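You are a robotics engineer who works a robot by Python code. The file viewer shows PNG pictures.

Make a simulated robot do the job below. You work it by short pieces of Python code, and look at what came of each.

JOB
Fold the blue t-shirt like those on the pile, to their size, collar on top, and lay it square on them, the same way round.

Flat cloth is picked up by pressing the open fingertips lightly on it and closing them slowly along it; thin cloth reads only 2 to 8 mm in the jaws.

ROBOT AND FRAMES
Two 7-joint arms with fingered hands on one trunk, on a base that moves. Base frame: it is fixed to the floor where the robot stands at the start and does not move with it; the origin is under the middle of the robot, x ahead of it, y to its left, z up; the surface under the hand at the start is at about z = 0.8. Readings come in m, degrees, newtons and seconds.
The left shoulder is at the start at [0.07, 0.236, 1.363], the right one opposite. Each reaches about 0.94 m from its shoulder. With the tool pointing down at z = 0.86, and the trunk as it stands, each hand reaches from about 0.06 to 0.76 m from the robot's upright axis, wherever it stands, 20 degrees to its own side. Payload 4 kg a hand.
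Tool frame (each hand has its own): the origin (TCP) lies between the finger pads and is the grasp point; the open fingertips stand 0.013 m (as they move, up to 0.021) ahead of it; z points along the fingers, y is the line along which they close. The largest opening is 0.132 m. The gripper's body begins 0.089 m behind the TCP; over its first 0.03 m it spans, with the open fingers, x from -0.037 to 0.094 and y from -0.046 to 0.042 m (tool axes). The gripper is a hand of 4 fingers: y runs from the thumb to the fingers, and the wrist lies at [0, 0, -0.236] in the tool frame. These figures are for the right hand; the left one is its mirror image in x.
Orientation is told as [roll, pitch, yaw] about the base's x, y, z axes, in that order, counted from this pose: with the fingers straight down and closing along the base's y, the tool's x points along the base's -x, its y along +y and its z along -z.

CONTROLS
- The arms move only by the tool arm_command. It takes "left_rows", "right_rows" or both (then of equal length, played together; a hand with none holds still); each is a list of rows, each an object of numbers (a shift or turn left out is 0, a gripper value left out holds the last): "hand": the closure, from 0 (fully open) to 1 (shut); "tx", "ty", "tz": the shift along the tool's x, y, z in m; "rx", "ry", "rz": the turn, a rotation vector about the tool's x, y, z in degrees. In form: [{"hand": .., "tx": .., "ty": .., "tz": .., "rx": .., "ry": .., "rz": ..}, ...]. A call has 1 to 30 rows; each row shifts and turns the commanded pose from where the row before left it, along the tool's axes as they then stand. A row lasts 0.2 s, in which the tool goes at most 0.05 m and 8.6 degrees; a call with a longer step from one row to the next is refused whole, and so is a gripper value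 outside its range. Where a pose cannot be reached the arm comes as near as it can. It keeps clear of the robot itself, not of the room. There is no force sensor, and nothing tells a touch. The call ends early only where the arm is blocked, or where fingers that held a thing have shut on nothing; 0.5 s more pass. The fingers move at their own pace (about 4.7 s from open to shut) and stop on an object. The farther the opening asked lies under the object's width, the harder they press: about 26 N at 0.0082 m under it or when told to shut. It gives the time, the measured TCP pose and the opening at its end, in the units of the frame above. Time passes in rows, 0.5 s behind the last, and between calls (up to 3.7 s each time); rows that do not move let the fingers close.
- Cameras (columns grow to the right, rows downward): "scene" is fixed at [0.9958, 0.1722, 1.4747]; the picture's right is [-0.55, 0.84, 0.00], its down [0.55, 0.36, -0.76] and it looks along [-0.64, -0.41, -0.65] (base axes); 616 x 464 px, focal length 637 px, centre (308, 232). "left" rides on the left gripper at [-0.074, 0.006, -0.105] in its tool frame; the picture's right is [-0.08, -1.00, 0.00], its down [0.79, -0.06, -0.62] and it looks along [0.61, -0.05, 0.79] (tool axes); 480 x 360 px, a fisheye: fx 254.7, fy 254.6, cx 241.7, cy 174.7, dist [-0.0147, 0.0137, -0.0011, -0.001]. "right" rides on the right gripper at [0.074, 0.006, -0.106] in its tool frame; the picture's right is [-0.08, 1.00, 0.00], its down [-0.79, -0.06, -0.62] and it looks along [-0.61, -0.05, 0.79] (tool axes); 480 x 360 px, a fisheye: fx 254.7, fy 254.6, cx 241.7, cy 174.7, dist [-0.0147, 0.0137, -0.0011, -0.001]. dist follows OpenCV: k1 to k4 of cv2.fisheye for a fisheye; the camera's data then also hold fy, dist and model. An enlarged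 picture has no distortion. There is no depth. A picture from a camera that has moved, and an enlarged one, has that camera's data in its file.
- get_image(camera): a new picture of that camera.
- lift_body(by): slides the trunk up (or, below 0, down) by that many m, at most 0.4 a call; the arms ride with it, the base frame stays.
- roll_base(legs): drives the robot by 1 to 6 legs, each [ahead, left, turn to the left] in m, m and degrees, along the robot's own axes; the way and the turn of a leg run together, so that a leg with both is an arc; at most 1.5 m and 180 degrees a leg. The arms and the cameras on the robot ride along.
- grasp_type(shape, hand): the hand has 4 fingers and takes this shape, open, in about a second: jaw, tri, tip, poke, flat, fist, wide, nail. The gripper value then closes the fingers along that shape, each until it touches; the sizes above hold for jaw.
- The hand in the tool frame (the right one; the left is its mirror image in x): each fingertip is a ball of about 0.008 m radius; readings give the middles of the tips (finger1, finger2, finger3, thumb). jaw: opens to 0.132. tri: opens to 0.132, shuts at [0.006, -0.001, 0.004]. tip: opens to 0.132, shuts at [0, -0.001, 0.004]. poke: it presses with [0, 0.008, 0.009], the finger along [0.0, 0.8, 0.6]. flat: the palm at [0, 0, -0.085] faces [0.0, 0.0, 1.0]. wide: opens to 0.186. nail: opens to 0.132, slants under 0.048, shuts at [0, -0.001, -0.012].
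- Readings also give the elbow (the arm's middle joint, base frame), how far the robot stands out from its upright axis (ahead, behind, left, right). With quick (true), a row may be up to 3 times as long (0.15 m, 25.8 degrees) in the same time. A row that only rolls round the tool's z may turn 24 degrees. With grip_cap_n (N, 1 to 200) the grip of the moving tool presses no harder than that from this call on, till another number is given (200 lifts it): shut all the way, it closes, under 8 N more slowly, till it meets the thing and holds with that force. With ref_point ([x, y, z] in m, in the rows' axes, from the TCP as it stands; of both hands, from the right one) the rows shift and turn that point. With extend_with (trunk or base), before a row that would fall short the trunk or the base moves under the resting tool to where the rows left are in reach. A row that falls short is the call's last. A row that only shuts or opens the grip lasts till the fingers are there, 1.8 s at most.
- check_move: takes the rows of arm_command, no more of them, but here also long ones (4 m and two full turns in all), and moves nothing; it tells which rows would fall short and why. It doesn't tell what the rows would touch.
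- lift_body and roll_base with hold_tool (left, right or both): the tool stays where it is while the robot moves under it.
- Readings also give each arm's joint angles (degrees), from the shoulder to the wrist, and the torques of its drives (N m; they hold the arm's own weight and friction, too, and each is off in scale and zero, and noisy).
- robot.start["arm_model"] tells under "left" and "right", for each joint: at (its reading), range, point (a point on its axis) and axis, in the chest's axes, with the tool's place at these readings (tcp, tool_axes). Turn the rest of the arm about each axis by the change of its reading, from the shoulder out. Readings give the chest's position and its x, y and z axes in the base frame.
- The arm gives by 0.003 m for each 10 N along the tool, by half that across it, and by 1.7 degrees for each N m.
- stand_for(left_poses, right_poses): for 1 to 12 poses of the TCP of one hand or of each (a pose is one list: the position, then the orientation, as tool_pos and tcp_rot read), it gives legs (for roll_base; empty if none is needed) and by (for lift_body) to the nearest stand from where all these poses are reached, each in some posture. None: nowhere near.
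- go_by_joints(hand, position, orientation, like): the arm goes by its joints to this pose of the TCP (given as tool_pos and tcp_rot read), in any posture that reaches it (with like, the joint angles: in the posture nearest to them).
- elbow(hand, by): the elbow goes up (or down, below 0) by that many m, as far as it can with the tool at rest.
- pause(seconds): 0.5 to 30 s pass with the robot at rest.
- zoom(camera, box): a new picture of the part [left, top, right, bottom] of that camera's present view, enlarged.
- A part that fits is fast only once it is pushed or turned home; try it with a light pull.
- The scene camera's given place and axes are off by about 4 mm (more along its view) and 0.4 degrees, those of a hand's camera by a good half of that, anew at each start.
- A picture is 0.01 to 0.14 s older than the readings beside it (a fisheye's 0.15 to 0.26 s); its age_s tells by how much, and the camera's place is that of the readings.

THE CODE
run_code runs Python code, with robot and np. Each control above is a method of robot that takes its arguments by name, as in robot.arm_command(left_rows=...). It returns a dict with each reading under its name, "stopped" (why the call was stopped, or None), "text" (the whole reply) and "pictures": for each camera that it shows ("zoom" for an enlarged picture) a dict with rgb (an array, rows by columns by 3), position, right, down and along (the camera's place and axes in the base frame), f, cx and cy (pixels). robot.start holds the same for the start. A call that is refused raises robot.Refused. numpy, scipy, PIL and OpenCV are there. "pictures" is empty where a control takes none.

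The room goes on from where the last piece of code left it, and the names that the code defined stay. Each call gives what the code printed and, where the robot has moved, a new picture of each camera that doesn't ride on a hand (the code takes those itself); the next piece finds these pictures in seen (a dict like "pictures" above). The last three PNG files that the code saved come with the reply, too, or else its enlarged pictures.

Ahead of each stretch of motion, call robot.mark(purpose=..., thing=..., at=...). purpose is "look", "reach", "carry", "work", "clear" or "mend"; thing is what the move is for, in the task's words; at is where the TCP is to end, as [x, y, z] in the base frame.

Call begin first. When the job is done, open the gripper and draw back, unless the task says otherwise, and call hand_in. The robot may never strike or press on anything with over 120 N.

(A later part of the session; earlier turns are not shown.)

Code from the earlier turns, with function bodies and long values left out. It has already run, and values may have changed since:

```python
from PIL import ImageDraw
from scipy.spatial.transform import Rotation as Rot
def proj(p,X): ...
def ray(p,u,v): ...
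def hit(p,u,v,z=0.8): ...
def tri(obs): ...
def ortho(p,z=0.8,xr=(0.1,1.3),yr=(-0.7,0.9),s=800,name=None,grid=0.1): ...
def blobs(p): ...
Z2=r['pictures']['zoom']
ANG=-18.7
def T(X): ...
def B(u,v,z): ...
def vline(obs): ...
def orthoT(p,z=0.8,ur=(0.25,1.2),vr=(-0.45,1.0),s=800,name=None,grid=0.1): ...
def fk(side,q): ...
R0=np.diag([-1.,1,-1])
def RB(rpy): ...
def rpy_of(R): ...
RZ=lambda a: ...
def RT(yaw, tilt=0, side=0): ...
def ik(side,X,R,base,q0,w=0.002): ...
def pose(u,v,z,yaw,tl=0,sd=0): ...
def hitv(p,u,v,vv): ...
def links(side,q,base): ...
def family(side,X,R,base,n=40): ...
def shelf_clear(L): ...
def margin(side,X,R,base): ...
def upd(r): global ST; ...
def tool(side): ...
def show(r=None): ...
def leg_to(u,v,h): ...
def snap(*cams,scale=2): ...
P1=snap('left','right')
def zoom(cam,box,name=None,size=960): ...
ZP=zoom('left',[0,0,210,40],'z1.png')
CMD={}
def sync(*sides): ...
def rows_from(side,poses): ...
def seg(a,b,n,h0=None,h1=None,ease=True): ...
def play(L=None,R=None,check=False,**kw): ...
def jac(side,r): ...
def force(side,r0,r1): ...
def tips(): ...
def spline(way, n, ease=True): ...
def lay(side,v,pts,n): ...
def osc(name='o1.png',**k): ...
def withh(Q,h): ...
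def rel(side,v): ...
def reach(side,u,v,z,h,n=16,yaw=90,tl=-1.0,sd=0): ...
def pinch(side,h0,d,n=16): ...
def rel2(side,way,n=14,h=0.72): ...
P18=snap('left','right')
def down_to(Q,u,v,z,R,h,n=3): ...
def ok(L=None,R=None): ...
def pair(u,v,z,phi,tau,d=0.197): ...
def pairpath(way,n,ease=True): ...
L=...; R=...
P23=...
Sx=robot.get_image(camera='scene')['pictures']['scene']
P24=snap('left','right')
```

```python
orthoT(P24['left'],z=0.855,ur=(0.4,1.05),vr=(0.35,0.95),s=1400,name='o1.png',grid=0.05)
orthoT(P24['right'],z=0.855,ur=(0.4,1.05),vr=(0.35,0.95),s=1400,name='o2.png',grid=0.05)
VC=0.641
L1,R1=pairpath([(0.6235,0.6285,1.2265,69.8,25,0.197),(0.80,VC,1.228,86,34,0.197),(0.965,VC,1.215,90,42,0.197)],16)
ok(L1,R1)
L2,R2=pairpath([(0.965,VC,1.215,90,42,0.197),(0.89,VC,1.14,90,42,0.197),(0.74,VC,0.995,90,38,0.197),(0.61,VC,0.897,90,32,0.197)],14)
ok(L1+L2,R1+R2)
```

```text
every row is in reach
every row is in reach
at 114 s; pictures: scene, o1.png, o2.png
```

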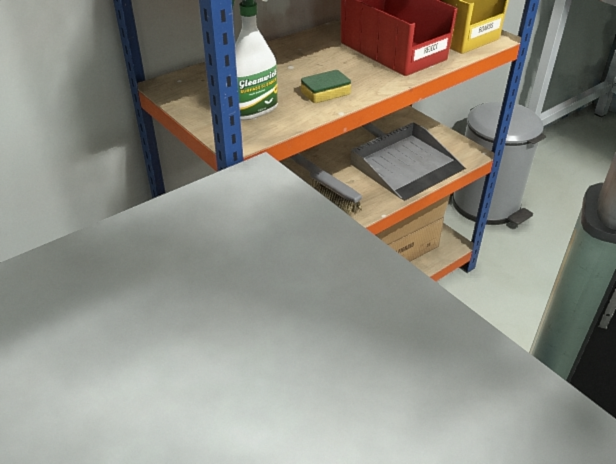

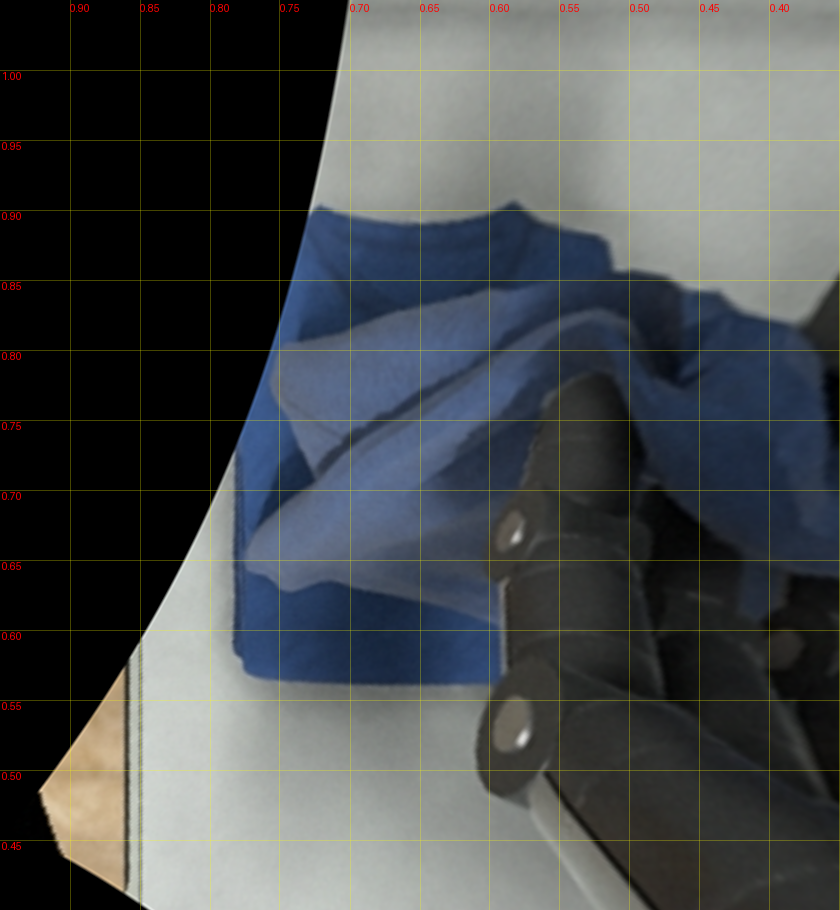

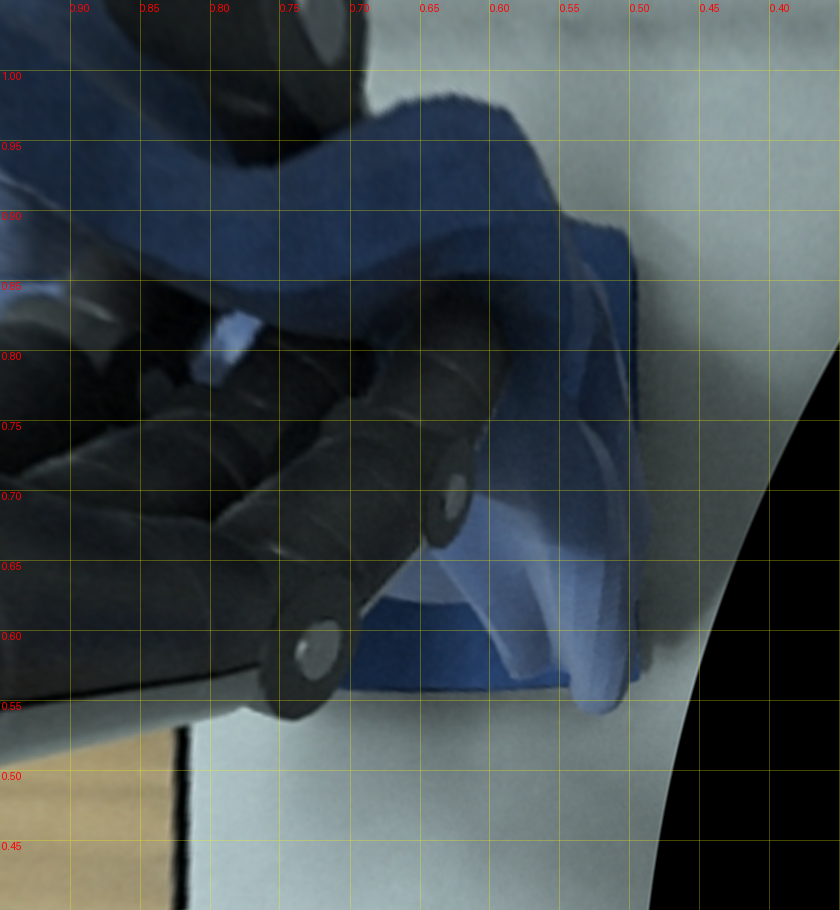

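```python
robot.mark(purpose='carry',thing='blue t-shirt to the pile',at=[*map(float,R1[-1][0])])
play(L1,R1,grip_cap_n=12);tips()
P25=snap('left','right')
orthoT(P25['left'],z=0.87,ur=(0.5,1.15),vr=(0.35,0.95),s=1400,name='o1.png',grid=0.05)
```

```text
t 117.4 stopped None base [0.201 0.334] 31.3 chest z 1.4546
  left [0.97  0.739 1.215] rot [-42.1  -0.1  90.1] gap 0.0056 elbow [0.471 0.668 1.458] q [92.9, -10.7, -115.8, 19.5, -38.3, 18.5, -72.3]
  right [0.966 0.542 1.215] rot [-41.9  -0.3  89.9] gap 0.0066 elbow [0.696 0.281 1.555] q [110.0, 15.7, -124.9, 76.0, -66.4, -16.7, 1.2]
   left tips [[-0.0231, 0.0072, 0.0029], [-0.001, 0.016, 0.006], [0.0223, 0.01, 0.004], [-0.0007, -0.0062, 0.0019]] tq [26.86, 0.82, 1.61, -2.69, 1.44, -0.29, -0.01]
   right tips [[0.0228, 0.0082, 0.0032], [0.0005, 0.0147, 0.0057], [-0.0229, 0.0088, 0.0038], [0.0005, -0.0084, 0.0021]] tq [23.17, 0.81, 6.84, -4.22, 0.24, -0.89, -0.09]
at 119 s; pictures: scene, left.png, right.png, o1.png
```

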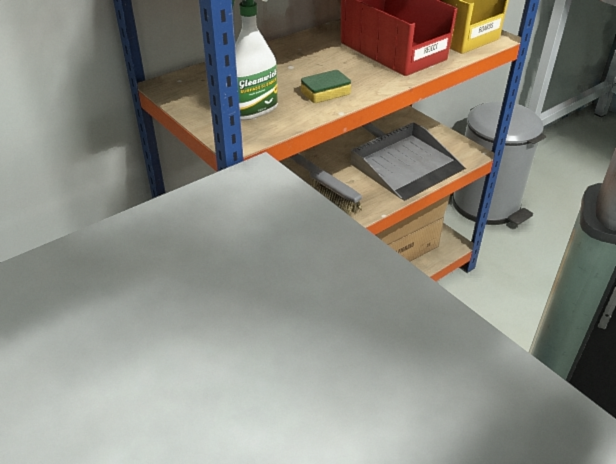

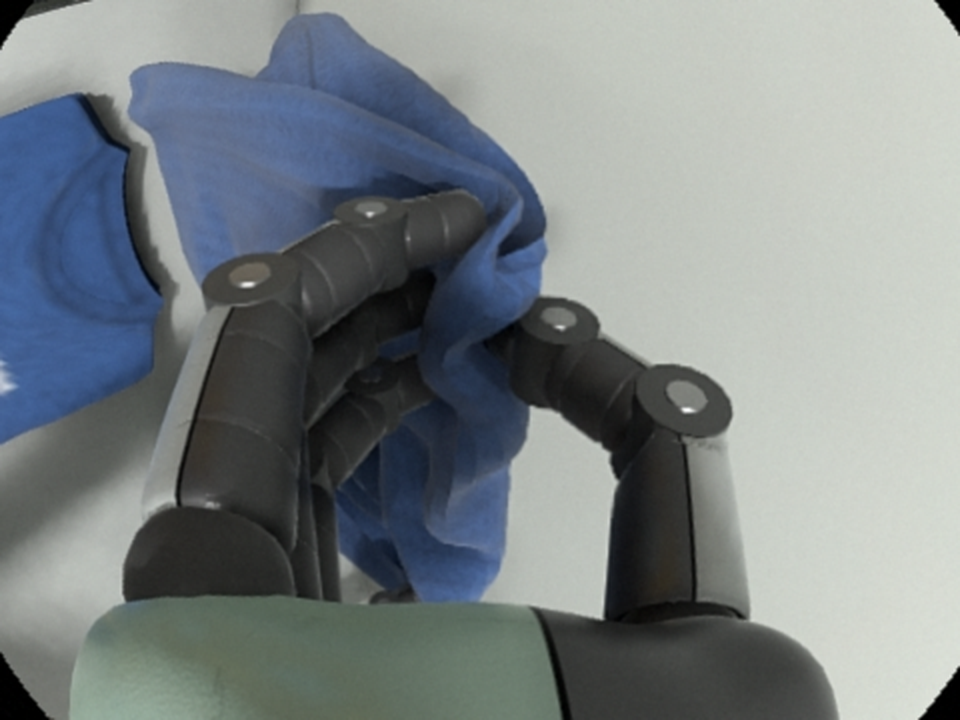

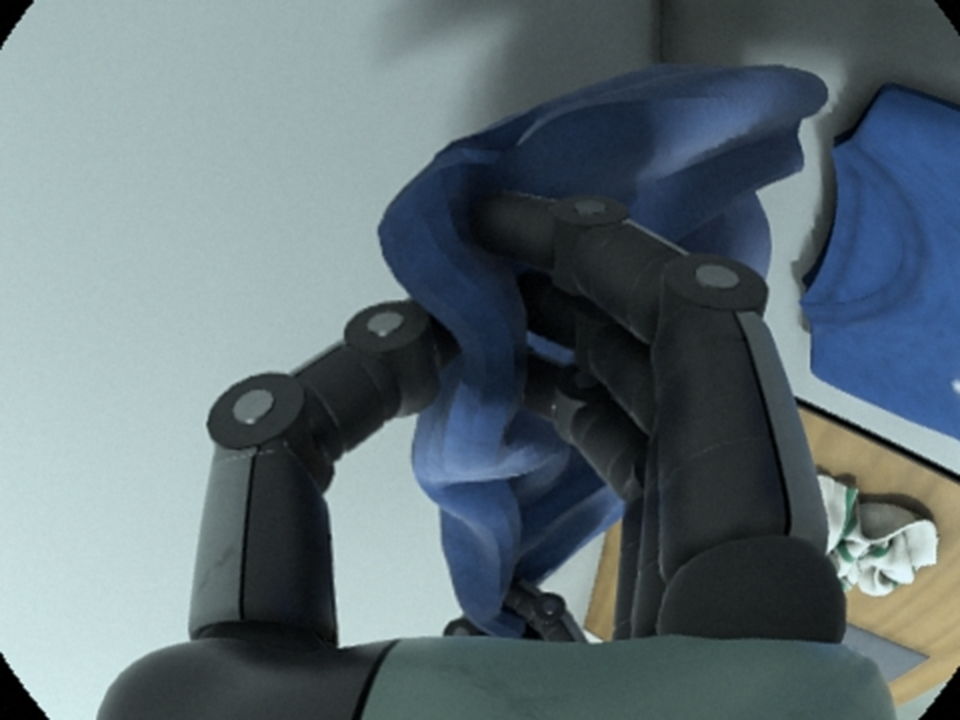

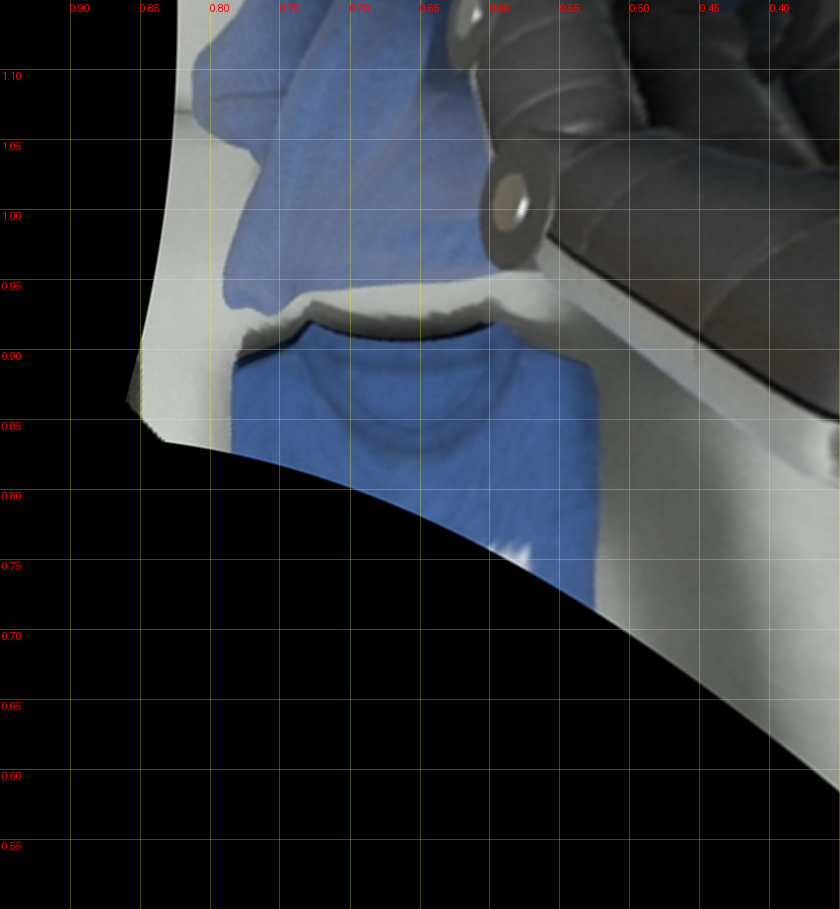

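```python
L2,R2=pairpath([(0.965,VC,1.215,90,42,0.197),(0.935,VC,1.155,90,42,0.197),(0.865,VC,1.082,90,42,0.197),(0.735,VC,0.975,90,38,0.197),(0.603,VC,0.897,90,32,0.197)],26)
if ok(L2,R2):
    robot.mark(purpose='carry',thing='blue t-shirt onto the pile',at=[*map(float,R2[-1][0])])
    play(L2,R2,grip_cap_n=12);tips()
    P26=snap('left','right')
```

```text
every row is in reach
t 125.4 stopped None base [0.201 0.334] 31.3 chest z 1.455
  left [0.604 0.74  0.897] rot [-31.9   0.1  90.1] gap 0.0053 elbow [0.245 0.88  1.331] q [66.2, 41.1, -113.0, 95.6, -17.9, -28.5, -85.0]
  right [0.604 0.543 0.897] rot [-31.8  -0.1  90.1] gap 0.0056 elbow [0.614 0.399 1.338] q [73.0, -8.3, -127.9, 85.9, -77.1, -38.7, 47.3]
   left tips [[-0.0231, 0.0072, 0.0029], [0.0003, 0.0175, 0.0062], [0.0223, 0.01, 0.004], [-0.0007, -0.0062, 0.0019]] tq [17.9, 2.28, 6.52, 4.44, 0.77, -0.08, 0.0]
   right tips [[0.0228, 0.0063, 0.0037], [0.0002, 0.0151, 0.0071], [-0.0229, 0.0088, 0.0038], [-0.0003, -0.0067, 0.0016]] tq [16.27, -2.07, 6.66, 1.46, -0.4, -0.39, -0.06]
at 125 s; pictures: scene, left.png, right.png
```

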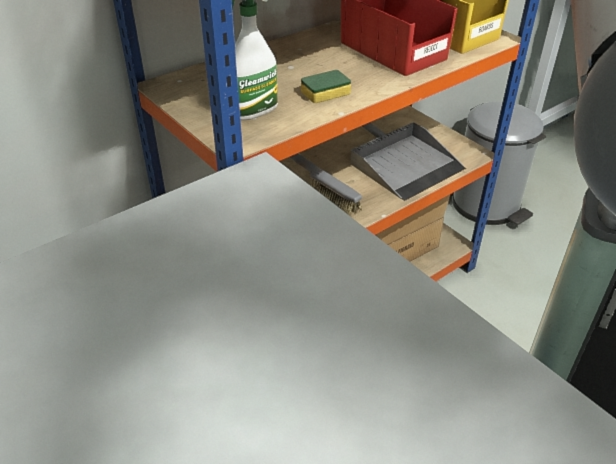

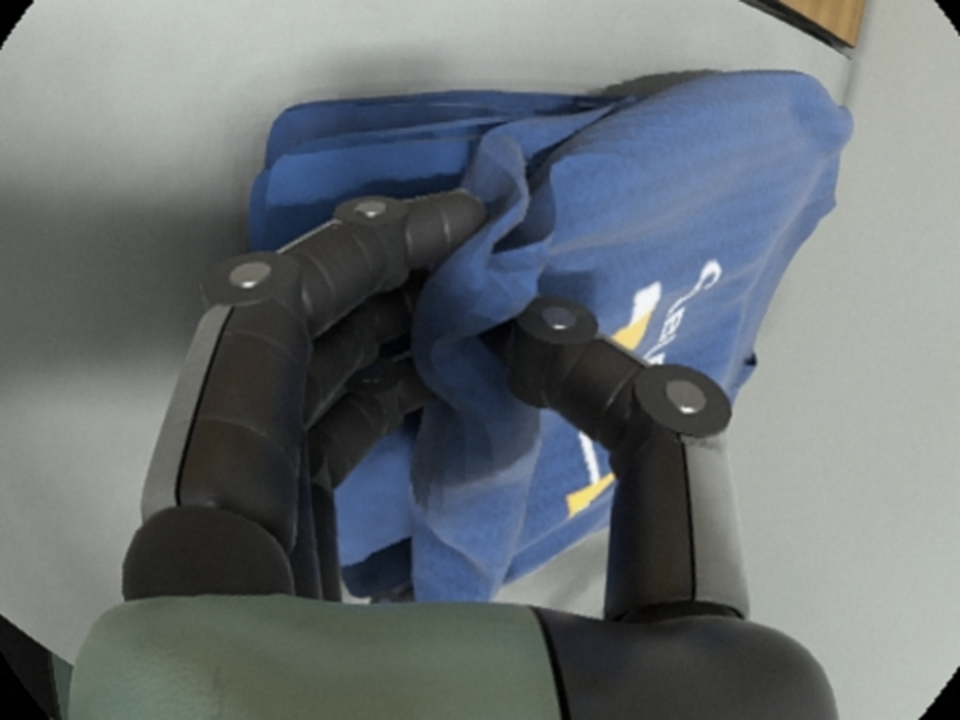

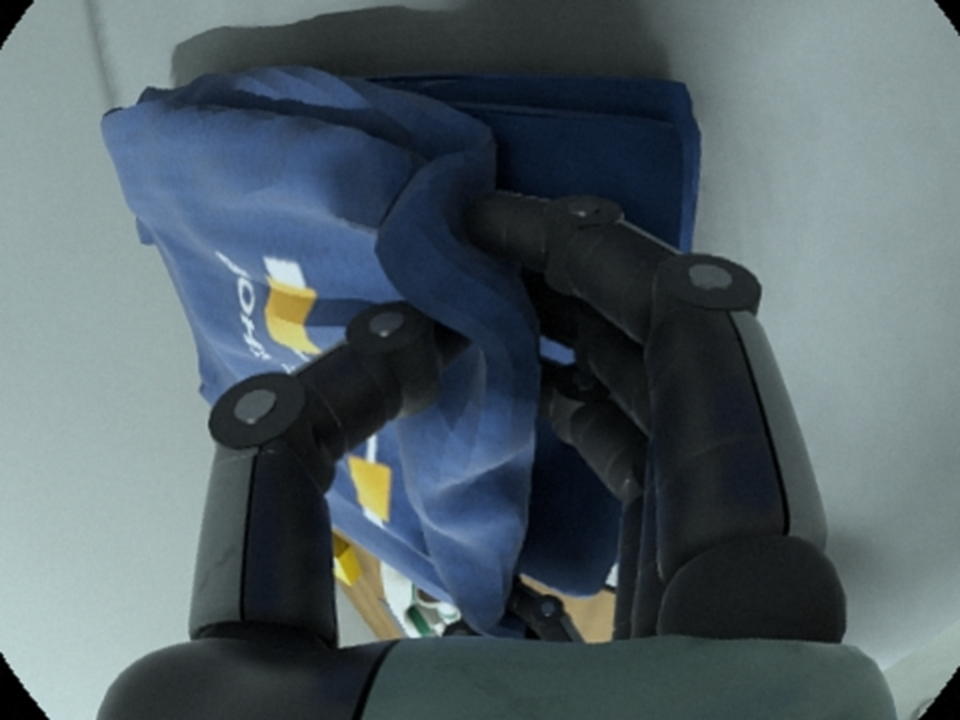

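```python
orthoT(P26['left'],z=0.865,ur=(0.45,1.0),vr=(0.4,0.9),s=1700,name='o1.png',grid=0.05)
orthoT(P26['right'],z=0.865,ur=(0.45,1.0),vr=(0.4,0.9),s=1700,name='o2.png',grid=0.05)
for nm,obs in dict(small=[(P26['left'],648/2,298/2),(P26['right'],377/2,520/2)],colR=[(P26['left'],755/2,362/2),(P26['right'],140/2,243/2)],colL=[(P26['left'],836/2,205/2),(P26['right'],200/2,392/2)]).items():
    X,e=tri(obs);print(nm,T(X),np.round(e,4))
```

```text
small [0.695 0.717 0.887] [0.005 0.005]
colR [0.924 0.58  0.866] [0.008 0.008]
colL [0.937 0.733 0.872] [0.005 0.005]
at 125 s; pictures: o1.png, o2.png
```

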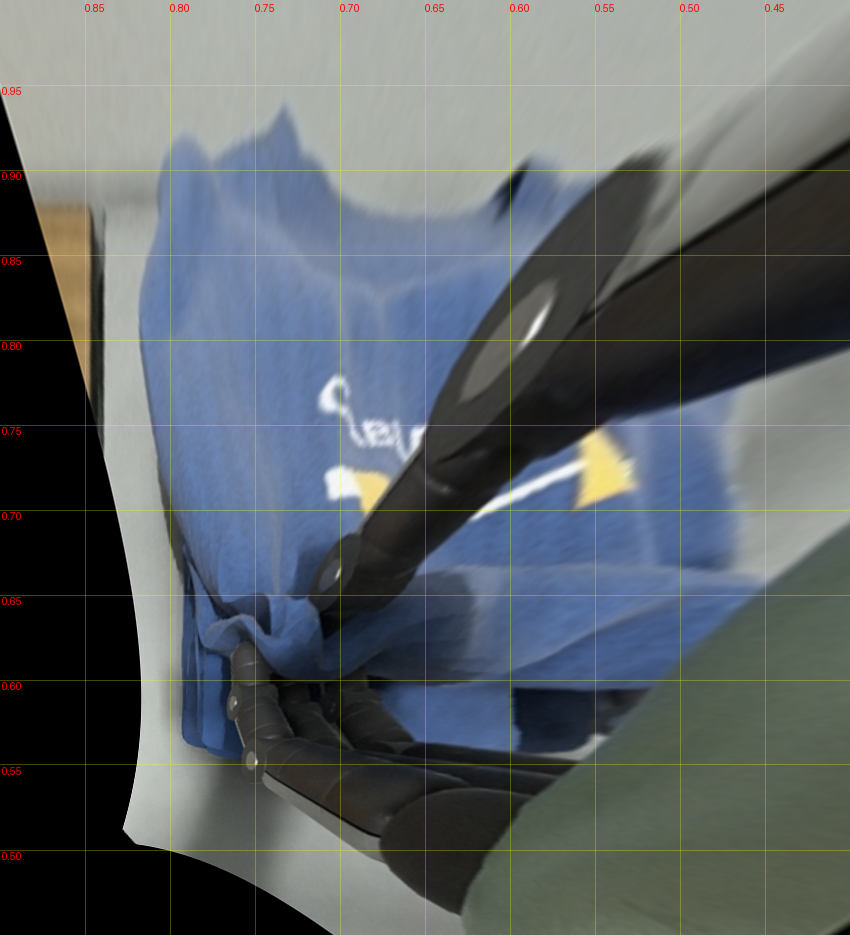

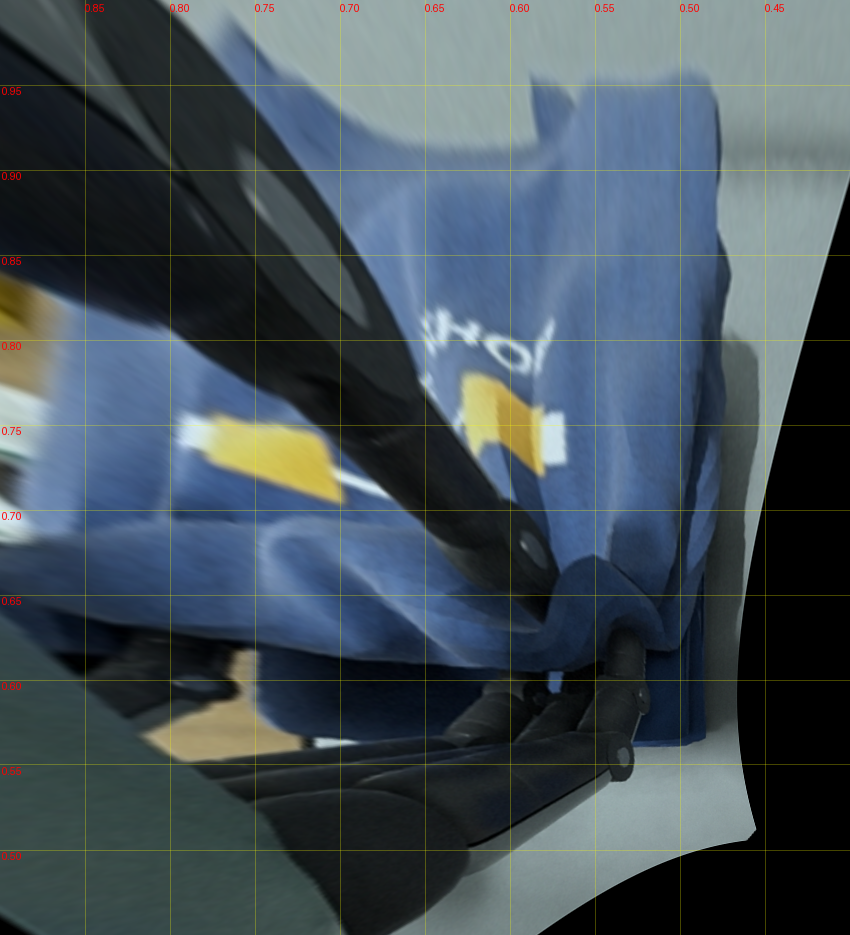

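```python
La,Ra=pairpath([(0.603,VC,0.897,90,32,0.197),(0.590,VC,0.894,90,32,0.197)],3)
La+=[(La[-1][0],La[-1][1],0.70)];Ra+=[(Ra[-1][0],Ra[-1][1],0.70)]
Lb,Rb=pairpath([(0.590,VC,0.894,90,32,0.197),(0.558,VC,0.902,90,26,0.197),(0.54,VC,0.95,90,18,0.2),(0.60,VC,1.05,90,12,0.22),(0.66,VC,1.10,90,8,0.24)],18)
L=La+withh(Lb,0.70);R=Ra+withh(Rb,0.70)
if ok(L,R):
    robot.mark(purpose='clear',thing='blue t-shirt: let go on the pile',at=[*map(float,R[-1][0])])
    play(L,R,grip_cap_n=12)
    P27=snap('left','right')
```

```text
every row is in reach
t 131.6 stopped None base [0.201 0.334] 31.3 chest z 1.4569
  left [0.661 0.76  1.1  ] rot [-8.1  0.1 90.1] gap 0.0396 elbow [0.35  0.848 1.467] q [93.0, 25.9, -103.0, 83.4, -71.3, 0.2, -63.1]
  right [0.661 0.521 1.1  ] rot [-7.9 -0.2 90. ] gap 0.0399 elbow [0.705 0.275 1.526] q [104.1, 17.7, -116.0, 108.5, -69.2, -1.1, 30.2]
at 132 s; pictures: scene, left.png, right.png
```

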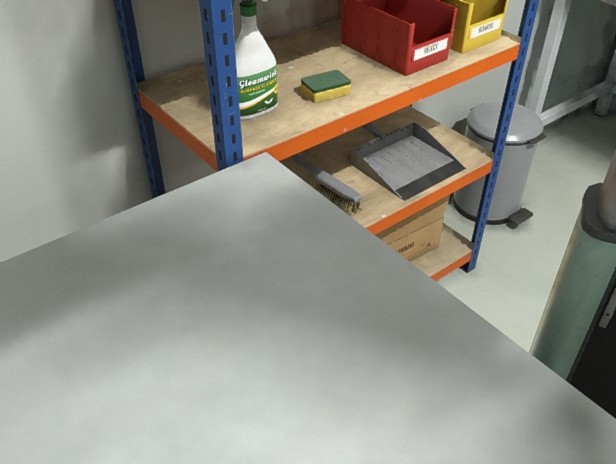

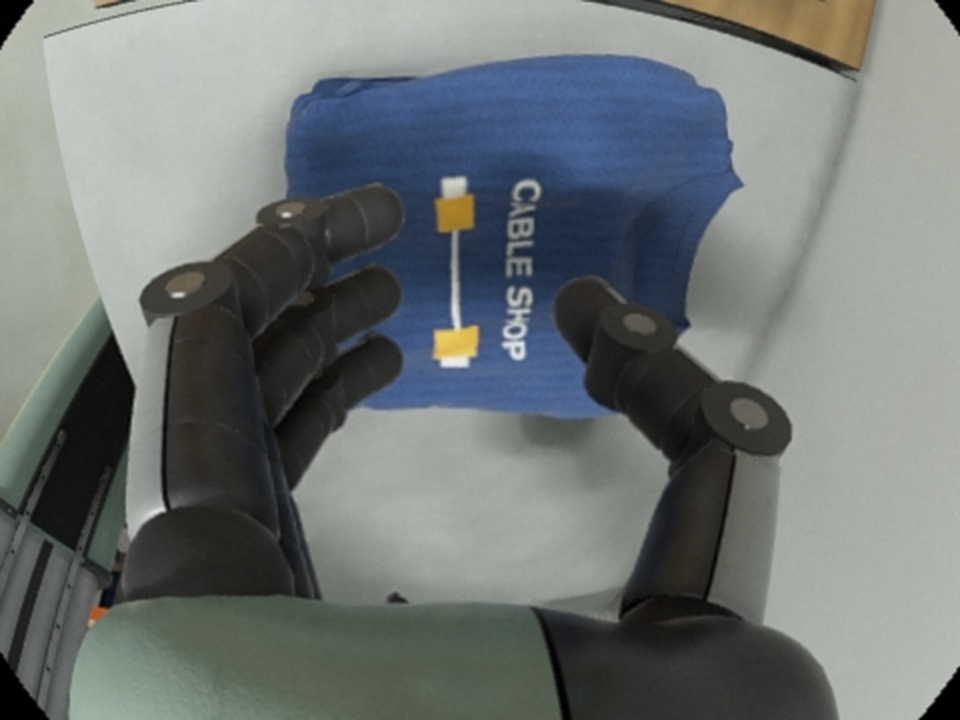

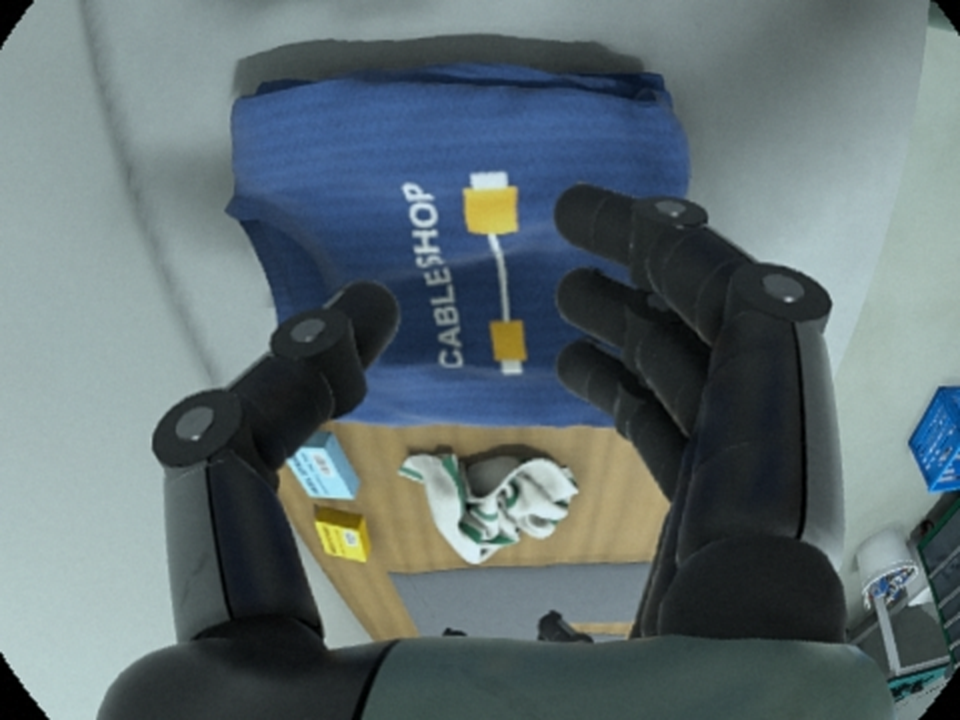

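```python
PILE=[(0.562,0.503),(0.562,0.782),(0.885,0.782),(0.897,0.735),(0.913,0.715),(0.90,0.643),(0.913,0.572),(0.897,0.553),(0.885,0.503),(0.562,0.503)]
def opile(p,z,name):
    ur=(0.48,1.0);vr=(0.42,0.88);s=1900
    I=orthoT(p,z=z,ur=ur,vr=vr,s=s,grid=0.05);d=ImageDraw.Draw(I)
    d.line([((vr[1]-v)*s,(ur[1]-u)*s) for u,v in PILE],fill=(255,0,0),width=1);I.save(name)
ZA=zoom('left',[130,10,390,230]);ZB=zoom('right',[100,15,360,235])
opile(ZA,0.875,'o1.png');opile(ZB,0.875,'o2.png')
for nm,obs in dict(small=[(P27['left'],454/2,212/2),(P27['right'],508/2,341/2)],big=[(P27['left'],456/2,343/2),(P27['right'],491/2,209/2)],colR=[(P27['left'],690/2,327/2),(P27['right'],225/2,209/2)]).items():
    X,e=tri(obs);print(nm,T(X),np.round(e,4))
```

```text
small [0.682 0.697 0.878] [0.004 0.004]
big [0.689 0.582 0.878] [0.003 0.003]
colR [0.925 0.575 0.853] [0.005 0.005]
at 132 s; pictures: o1.png, o2.png
```

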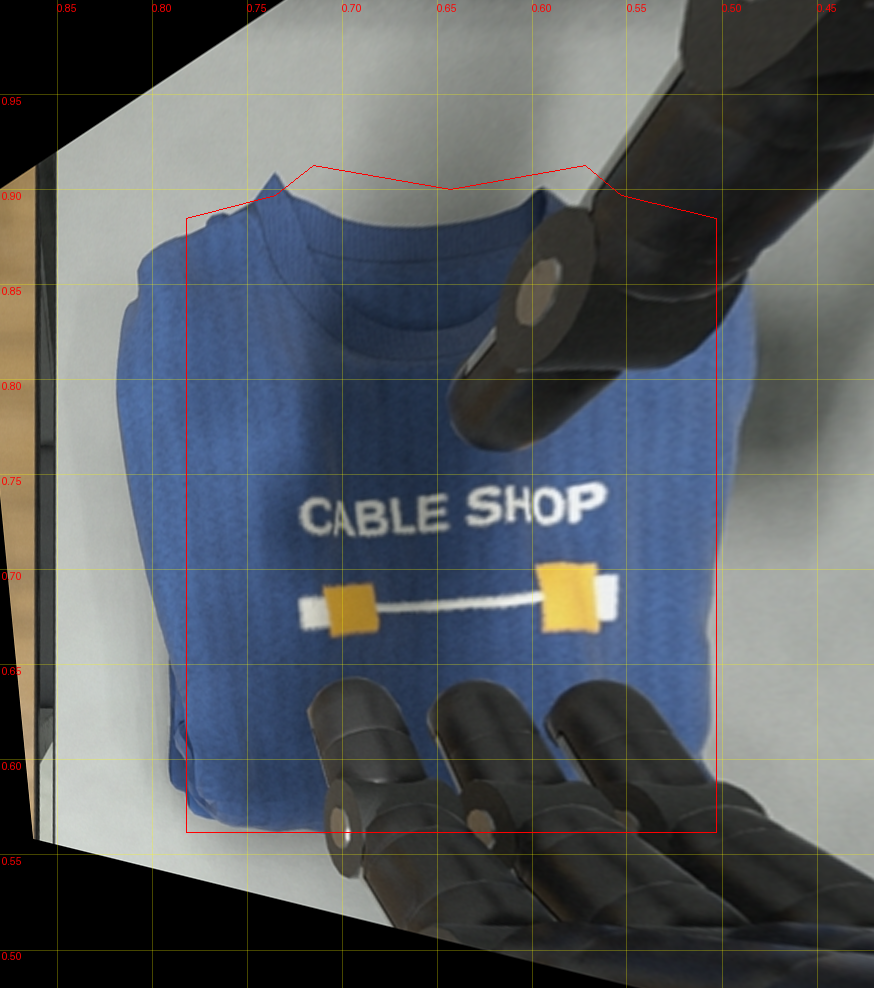

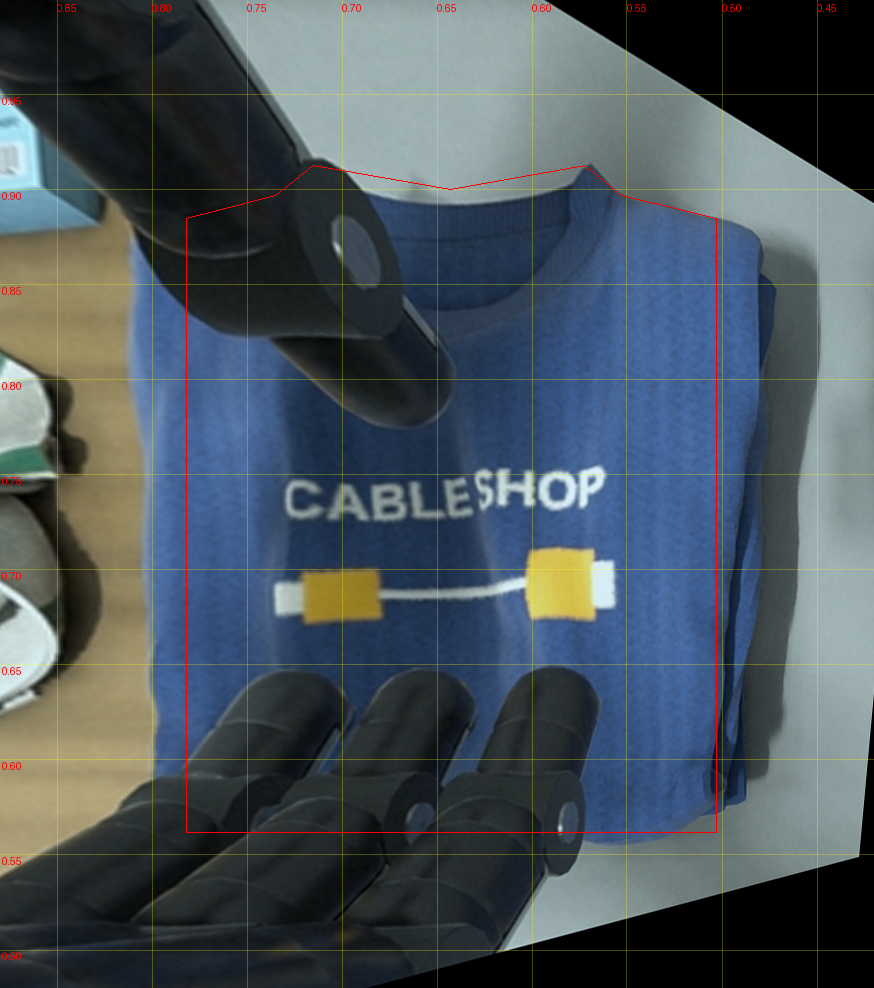

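```python
ZC=zoom('left',[230,0,390,120],'z1.png');ZD=zoom('right',[100,0,260,120],'z2.png')
for nm,obs in dict(Ledge=[(P27['left'],698/2,85/2),(P26['left'],838/2,105/2)]).items():
    X,e=tri(obs);print(nm,T(X),np.round(e,4))
print(T(P27['left']['position']),T(P27['right']['position']))
```

```text
Ledge [0.843 0.807 0.876] [0. 0.]
[0.641 0.835 1.203] [0.641 0.446 1.204]
at 132 s; pictures: z1.png, z2.png
```

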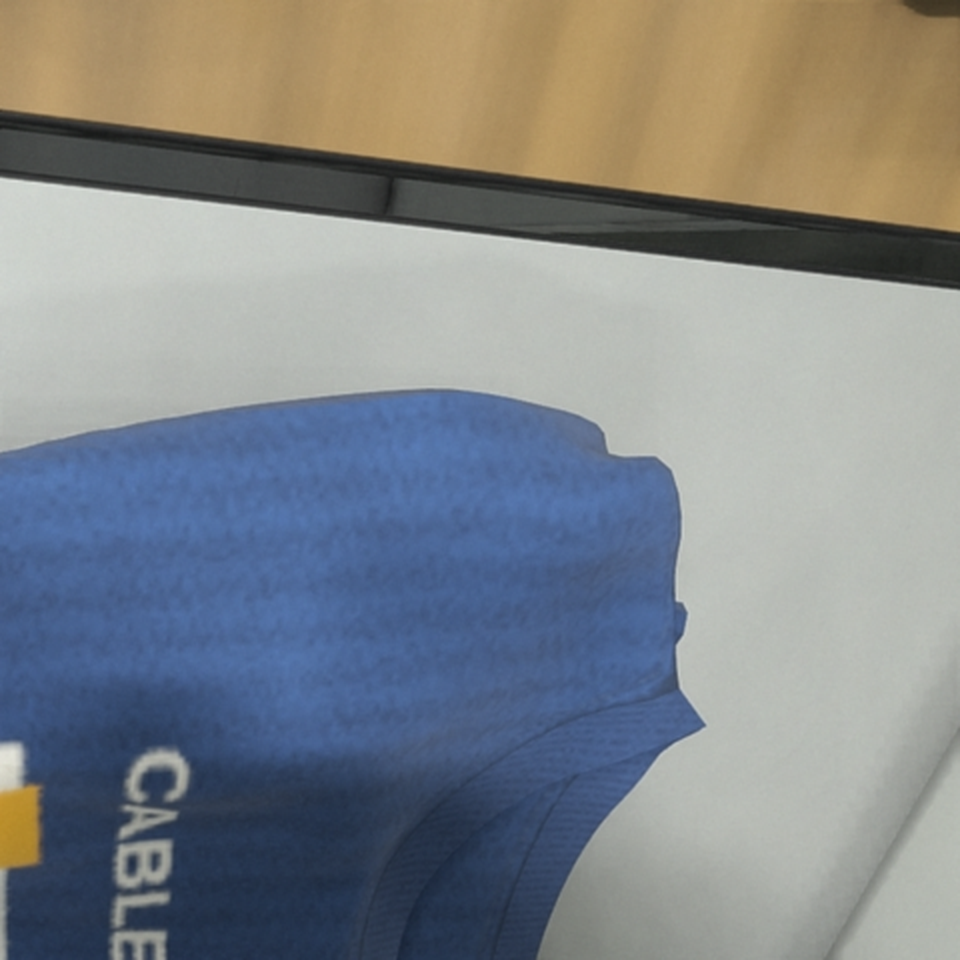

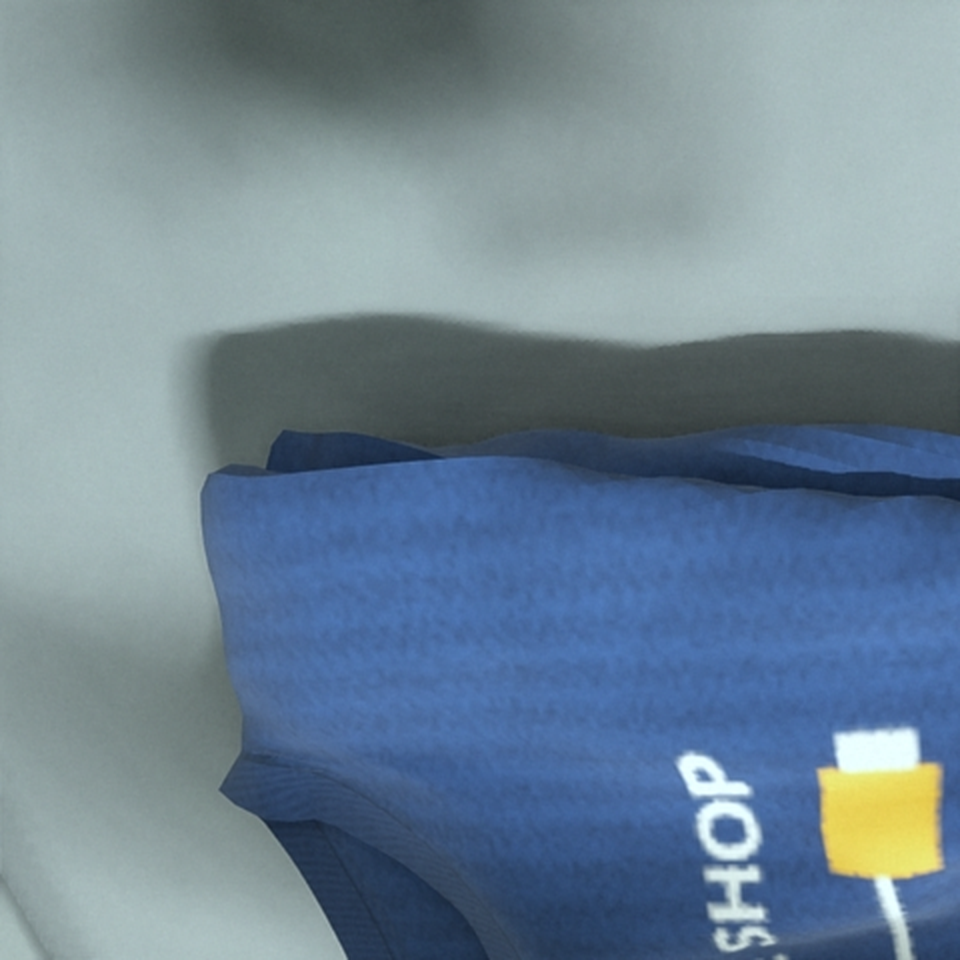

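```python
r=robot.stand_for(left_poses=[pose(0.79,0.855,0.853,77),pose(0.79,0.79,0.86,77),pose(0.79,0.855,0.95,77)],right_poses=[pose(0.80,0.435,0.853,103),pose(0.80,0.495,0.86,103),pose(0.8,0.435,0.95,103)]);print(r['text'])
for base in [(0.201,0.334,15,1.30),(0.201,0.334,18,1.26),(0.25,0.38,20,1.36),(0.26,0.40,15,1.457),(0.25,0.42,12,1.457),(0.28,0.42,15,1.457),(0.27,0.42,15,1.40)]:
    s=''
    for side,u,vs,yaw in(('right',0.80,(0.435,0.495),103),('left',0.79,(0.855,0.79),77)):
        for v in vs:
            m,q,el=margin(side,B(u,v,0.853),RT(yaw),base);s+=f' {side[0]}{v}:{m:.0f}(j4 {q[3]:.0f})'
    print(base,s)
```

```text
legs: [[0.15, 0.0, 0.0], [0.0, 0.0, -15.0]]
by: -0.1
(0.201, 0.334, 15, 1.3)  r0.435:21(j4 63) r0.495:16(j4 44) l0.855:2(j4 14) l0.79:19(j4 30)
(0.201, 0.334, 18, 1.26)  r0.435:23(j4 72) r0.495:22(j4 59) l0.855:2(j4 10) l0.79:15(j4 29)
(0.25, 0.38, 20, 1.36)  r0.435:26(j4 81) r0.495:24(j4 72) l0.855:23(j4 29) l0.79:23(j4 46)
(0.26, 0.4, 15, 1.457)  r0.435:29(j4 64) r0.495:25(j4 52) l0.855:21(j4 26) l0.79:28(j4 37)
(0.25, 0.42, 12, 1.457)  r0.435:30(j4 60) r0.495:24(j4 46) l0.855:26(j4 33) l0.79:27(j4 40)
(0.28, 0.42, 15, 1.457)  r0.435:30(j4 72) r0.495:28(j4 62) l0.855:28(j4 40) l0.79:28(j4 51)
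(0.27, 0.42, 15, 1.4)  r0.435:26(j4 80) r0.495:27(j4 71) l0.855:28(j4 52) l0.79:26(j4 59)
at 132 s; pictures: scene
```

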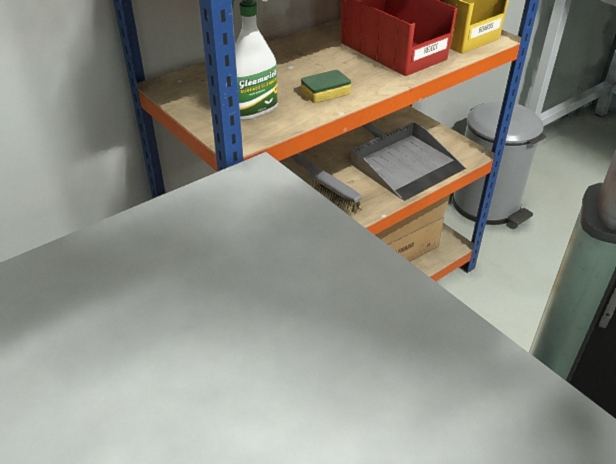

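```python
robot.mark(purpose='reach',thing='blue t-shirt, overhanging shoulder edges',at=[*map(float,B(0.80,0.437,0.853))])
upd(robot.roll_base(legs=[leg_to(0.28,0.42,15)]));show();sync()
L=withh(spline([CMD['left'],(B(0.80,0.835,1.0),RT(77,2)),(B(0.79,0.853,0.92),RT(77)),(B(0.79,0.853,0.853),RT(77))],16),0.62)
R=withh(spline([CMD['right'],(B(0.795,0.442,1.0),RT(98,2)),(B(0.80,0.437,0.92),RT(103)),(B(0.80,0.437,0.853),RT(103))],16),0.62)
if ok(L,R):
    play(L,R)
    P28=snap('left','right')
```

```text
t 133.6 stopped None base [0.278 0.416] 14.7 chest z 1.4569
  left [0.844 0.699 1.099] rot [-8.   0.1 73.7] gap 0.0396 elbow [0.569 0.87  1.467] q [93.0, 26.0, -103.0, 83.5, -71.3, 0.2, -63.2]
  right [0.776 0.468 1.099] rot [-7.8 -0.1 73.5] gap 0.0399 elbow [0.747 0.22  1.527] q [104.1, 17.7, -116.0, 108.6, -69.2, -1.0, 30.2]
every row is in reach
t 137.8 stopped None base [0.278 0.416] 14.7 chest z 1.4563
  left [0.789 0.853 0.854] rot [-0.2  0.  76.9] gap 0.0495 elbow [0.55  0.857 1.333] q [70.1, 24.1, -114.3, 48.3, -53.2, 6.1, -87.5]
  right [0.799 0.438 0.855] rot [ -0.2   0.1 103.2] gap 0.0495 elbow [0.738 0.228 1.352] q [75.2, 15.7, -123.6, 75.4, -50.2, -5.5, -26.2]
at 138 s; pictures: scene, left.png, right.png
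```

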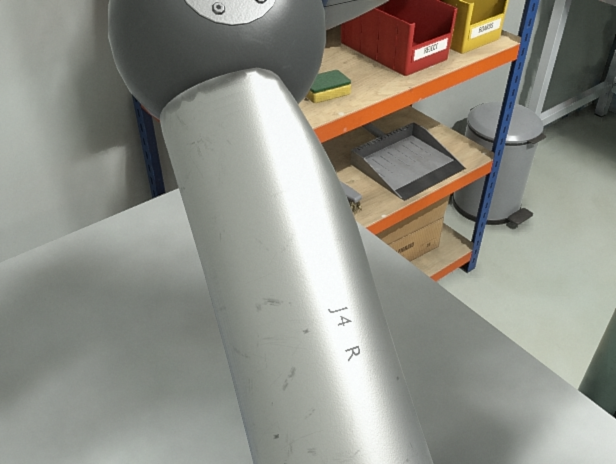

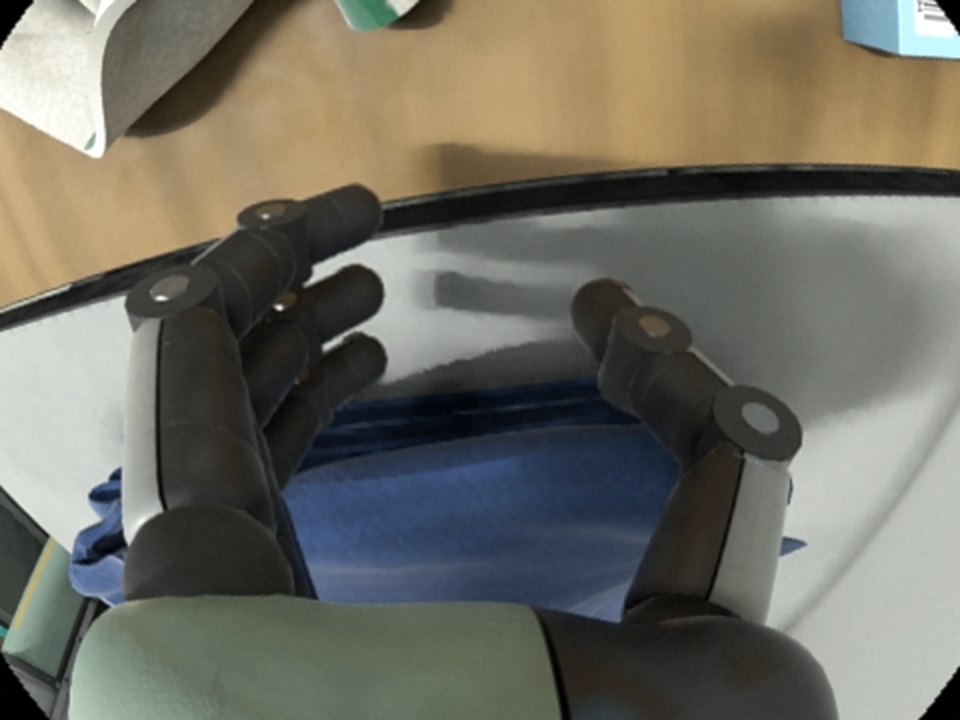

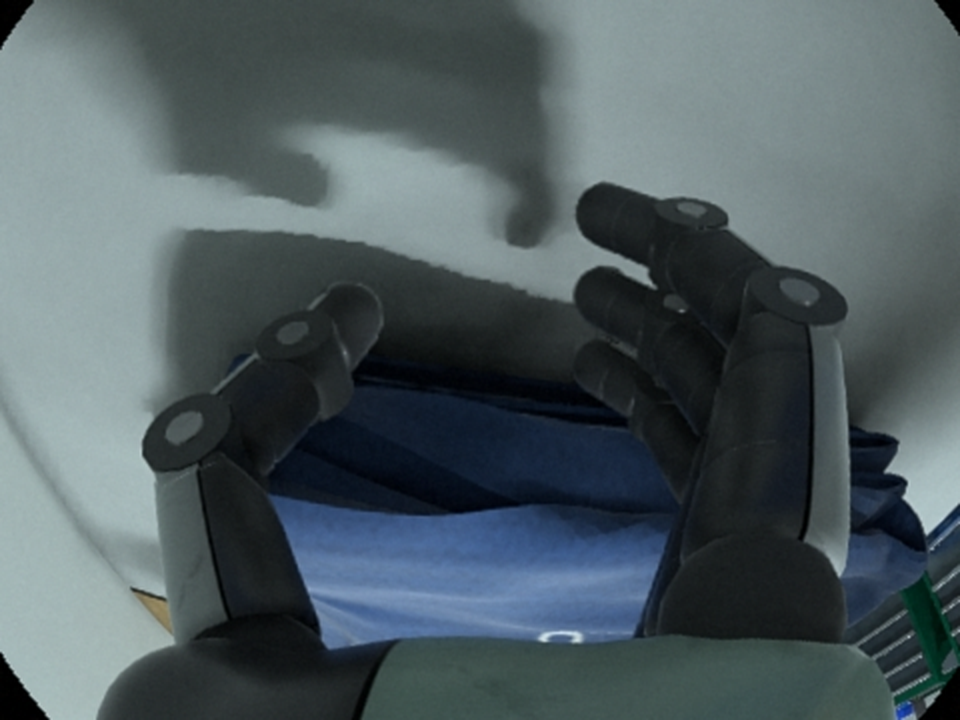

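```python
for nm,p,a,b,vv in [('L edge',P28['left'],480,433,0.816),('L edge far',P28['left'],630,425,0.816),('L edge near',P28['left'],320,465,0.80),('L pile bottom',P28['left'],480,390,0.783),
  ('R hem',P28['right'],450,393,0.476),('R hem near',P28['right'],600,425,0.478),('R collar half',P28['right'],450,515,0.482),('R collar far',P28['right'],285,497,0.48),('R pile bottom',P28['right'],450,368,0.496)]:
    print(nm,hitv(p,a/2,b/2,vv))
print(T(hit(P28['left'],240,195,0.803)),T(hit(P28['right'],225,184,0.803)))
z=zoom('right',[100,150,380,310],'z1.png');z=zoom('left',[120,150,400,310],'z2.png')
```

```text
L edge [0.783 0.816 0.856]
L edge far [0.827 0.816 0.86 ]
L edge near [0.723 0.8   0.849]
L pile bottom [0.778 0.783 0.8  ]
R hem [0.805 0.476 0.842]
R hem near [0.755 0.478 0.847]
R collar half [0.802 0.482 0.884]
R collar far [0.847 0.48  0.887]
R pile bottom [0.805 0.496 0.806]
[0.778 0.786 0.803] [0.805 0.499 0.803]
at 138 s; pictures: z1.png, z2.png
```

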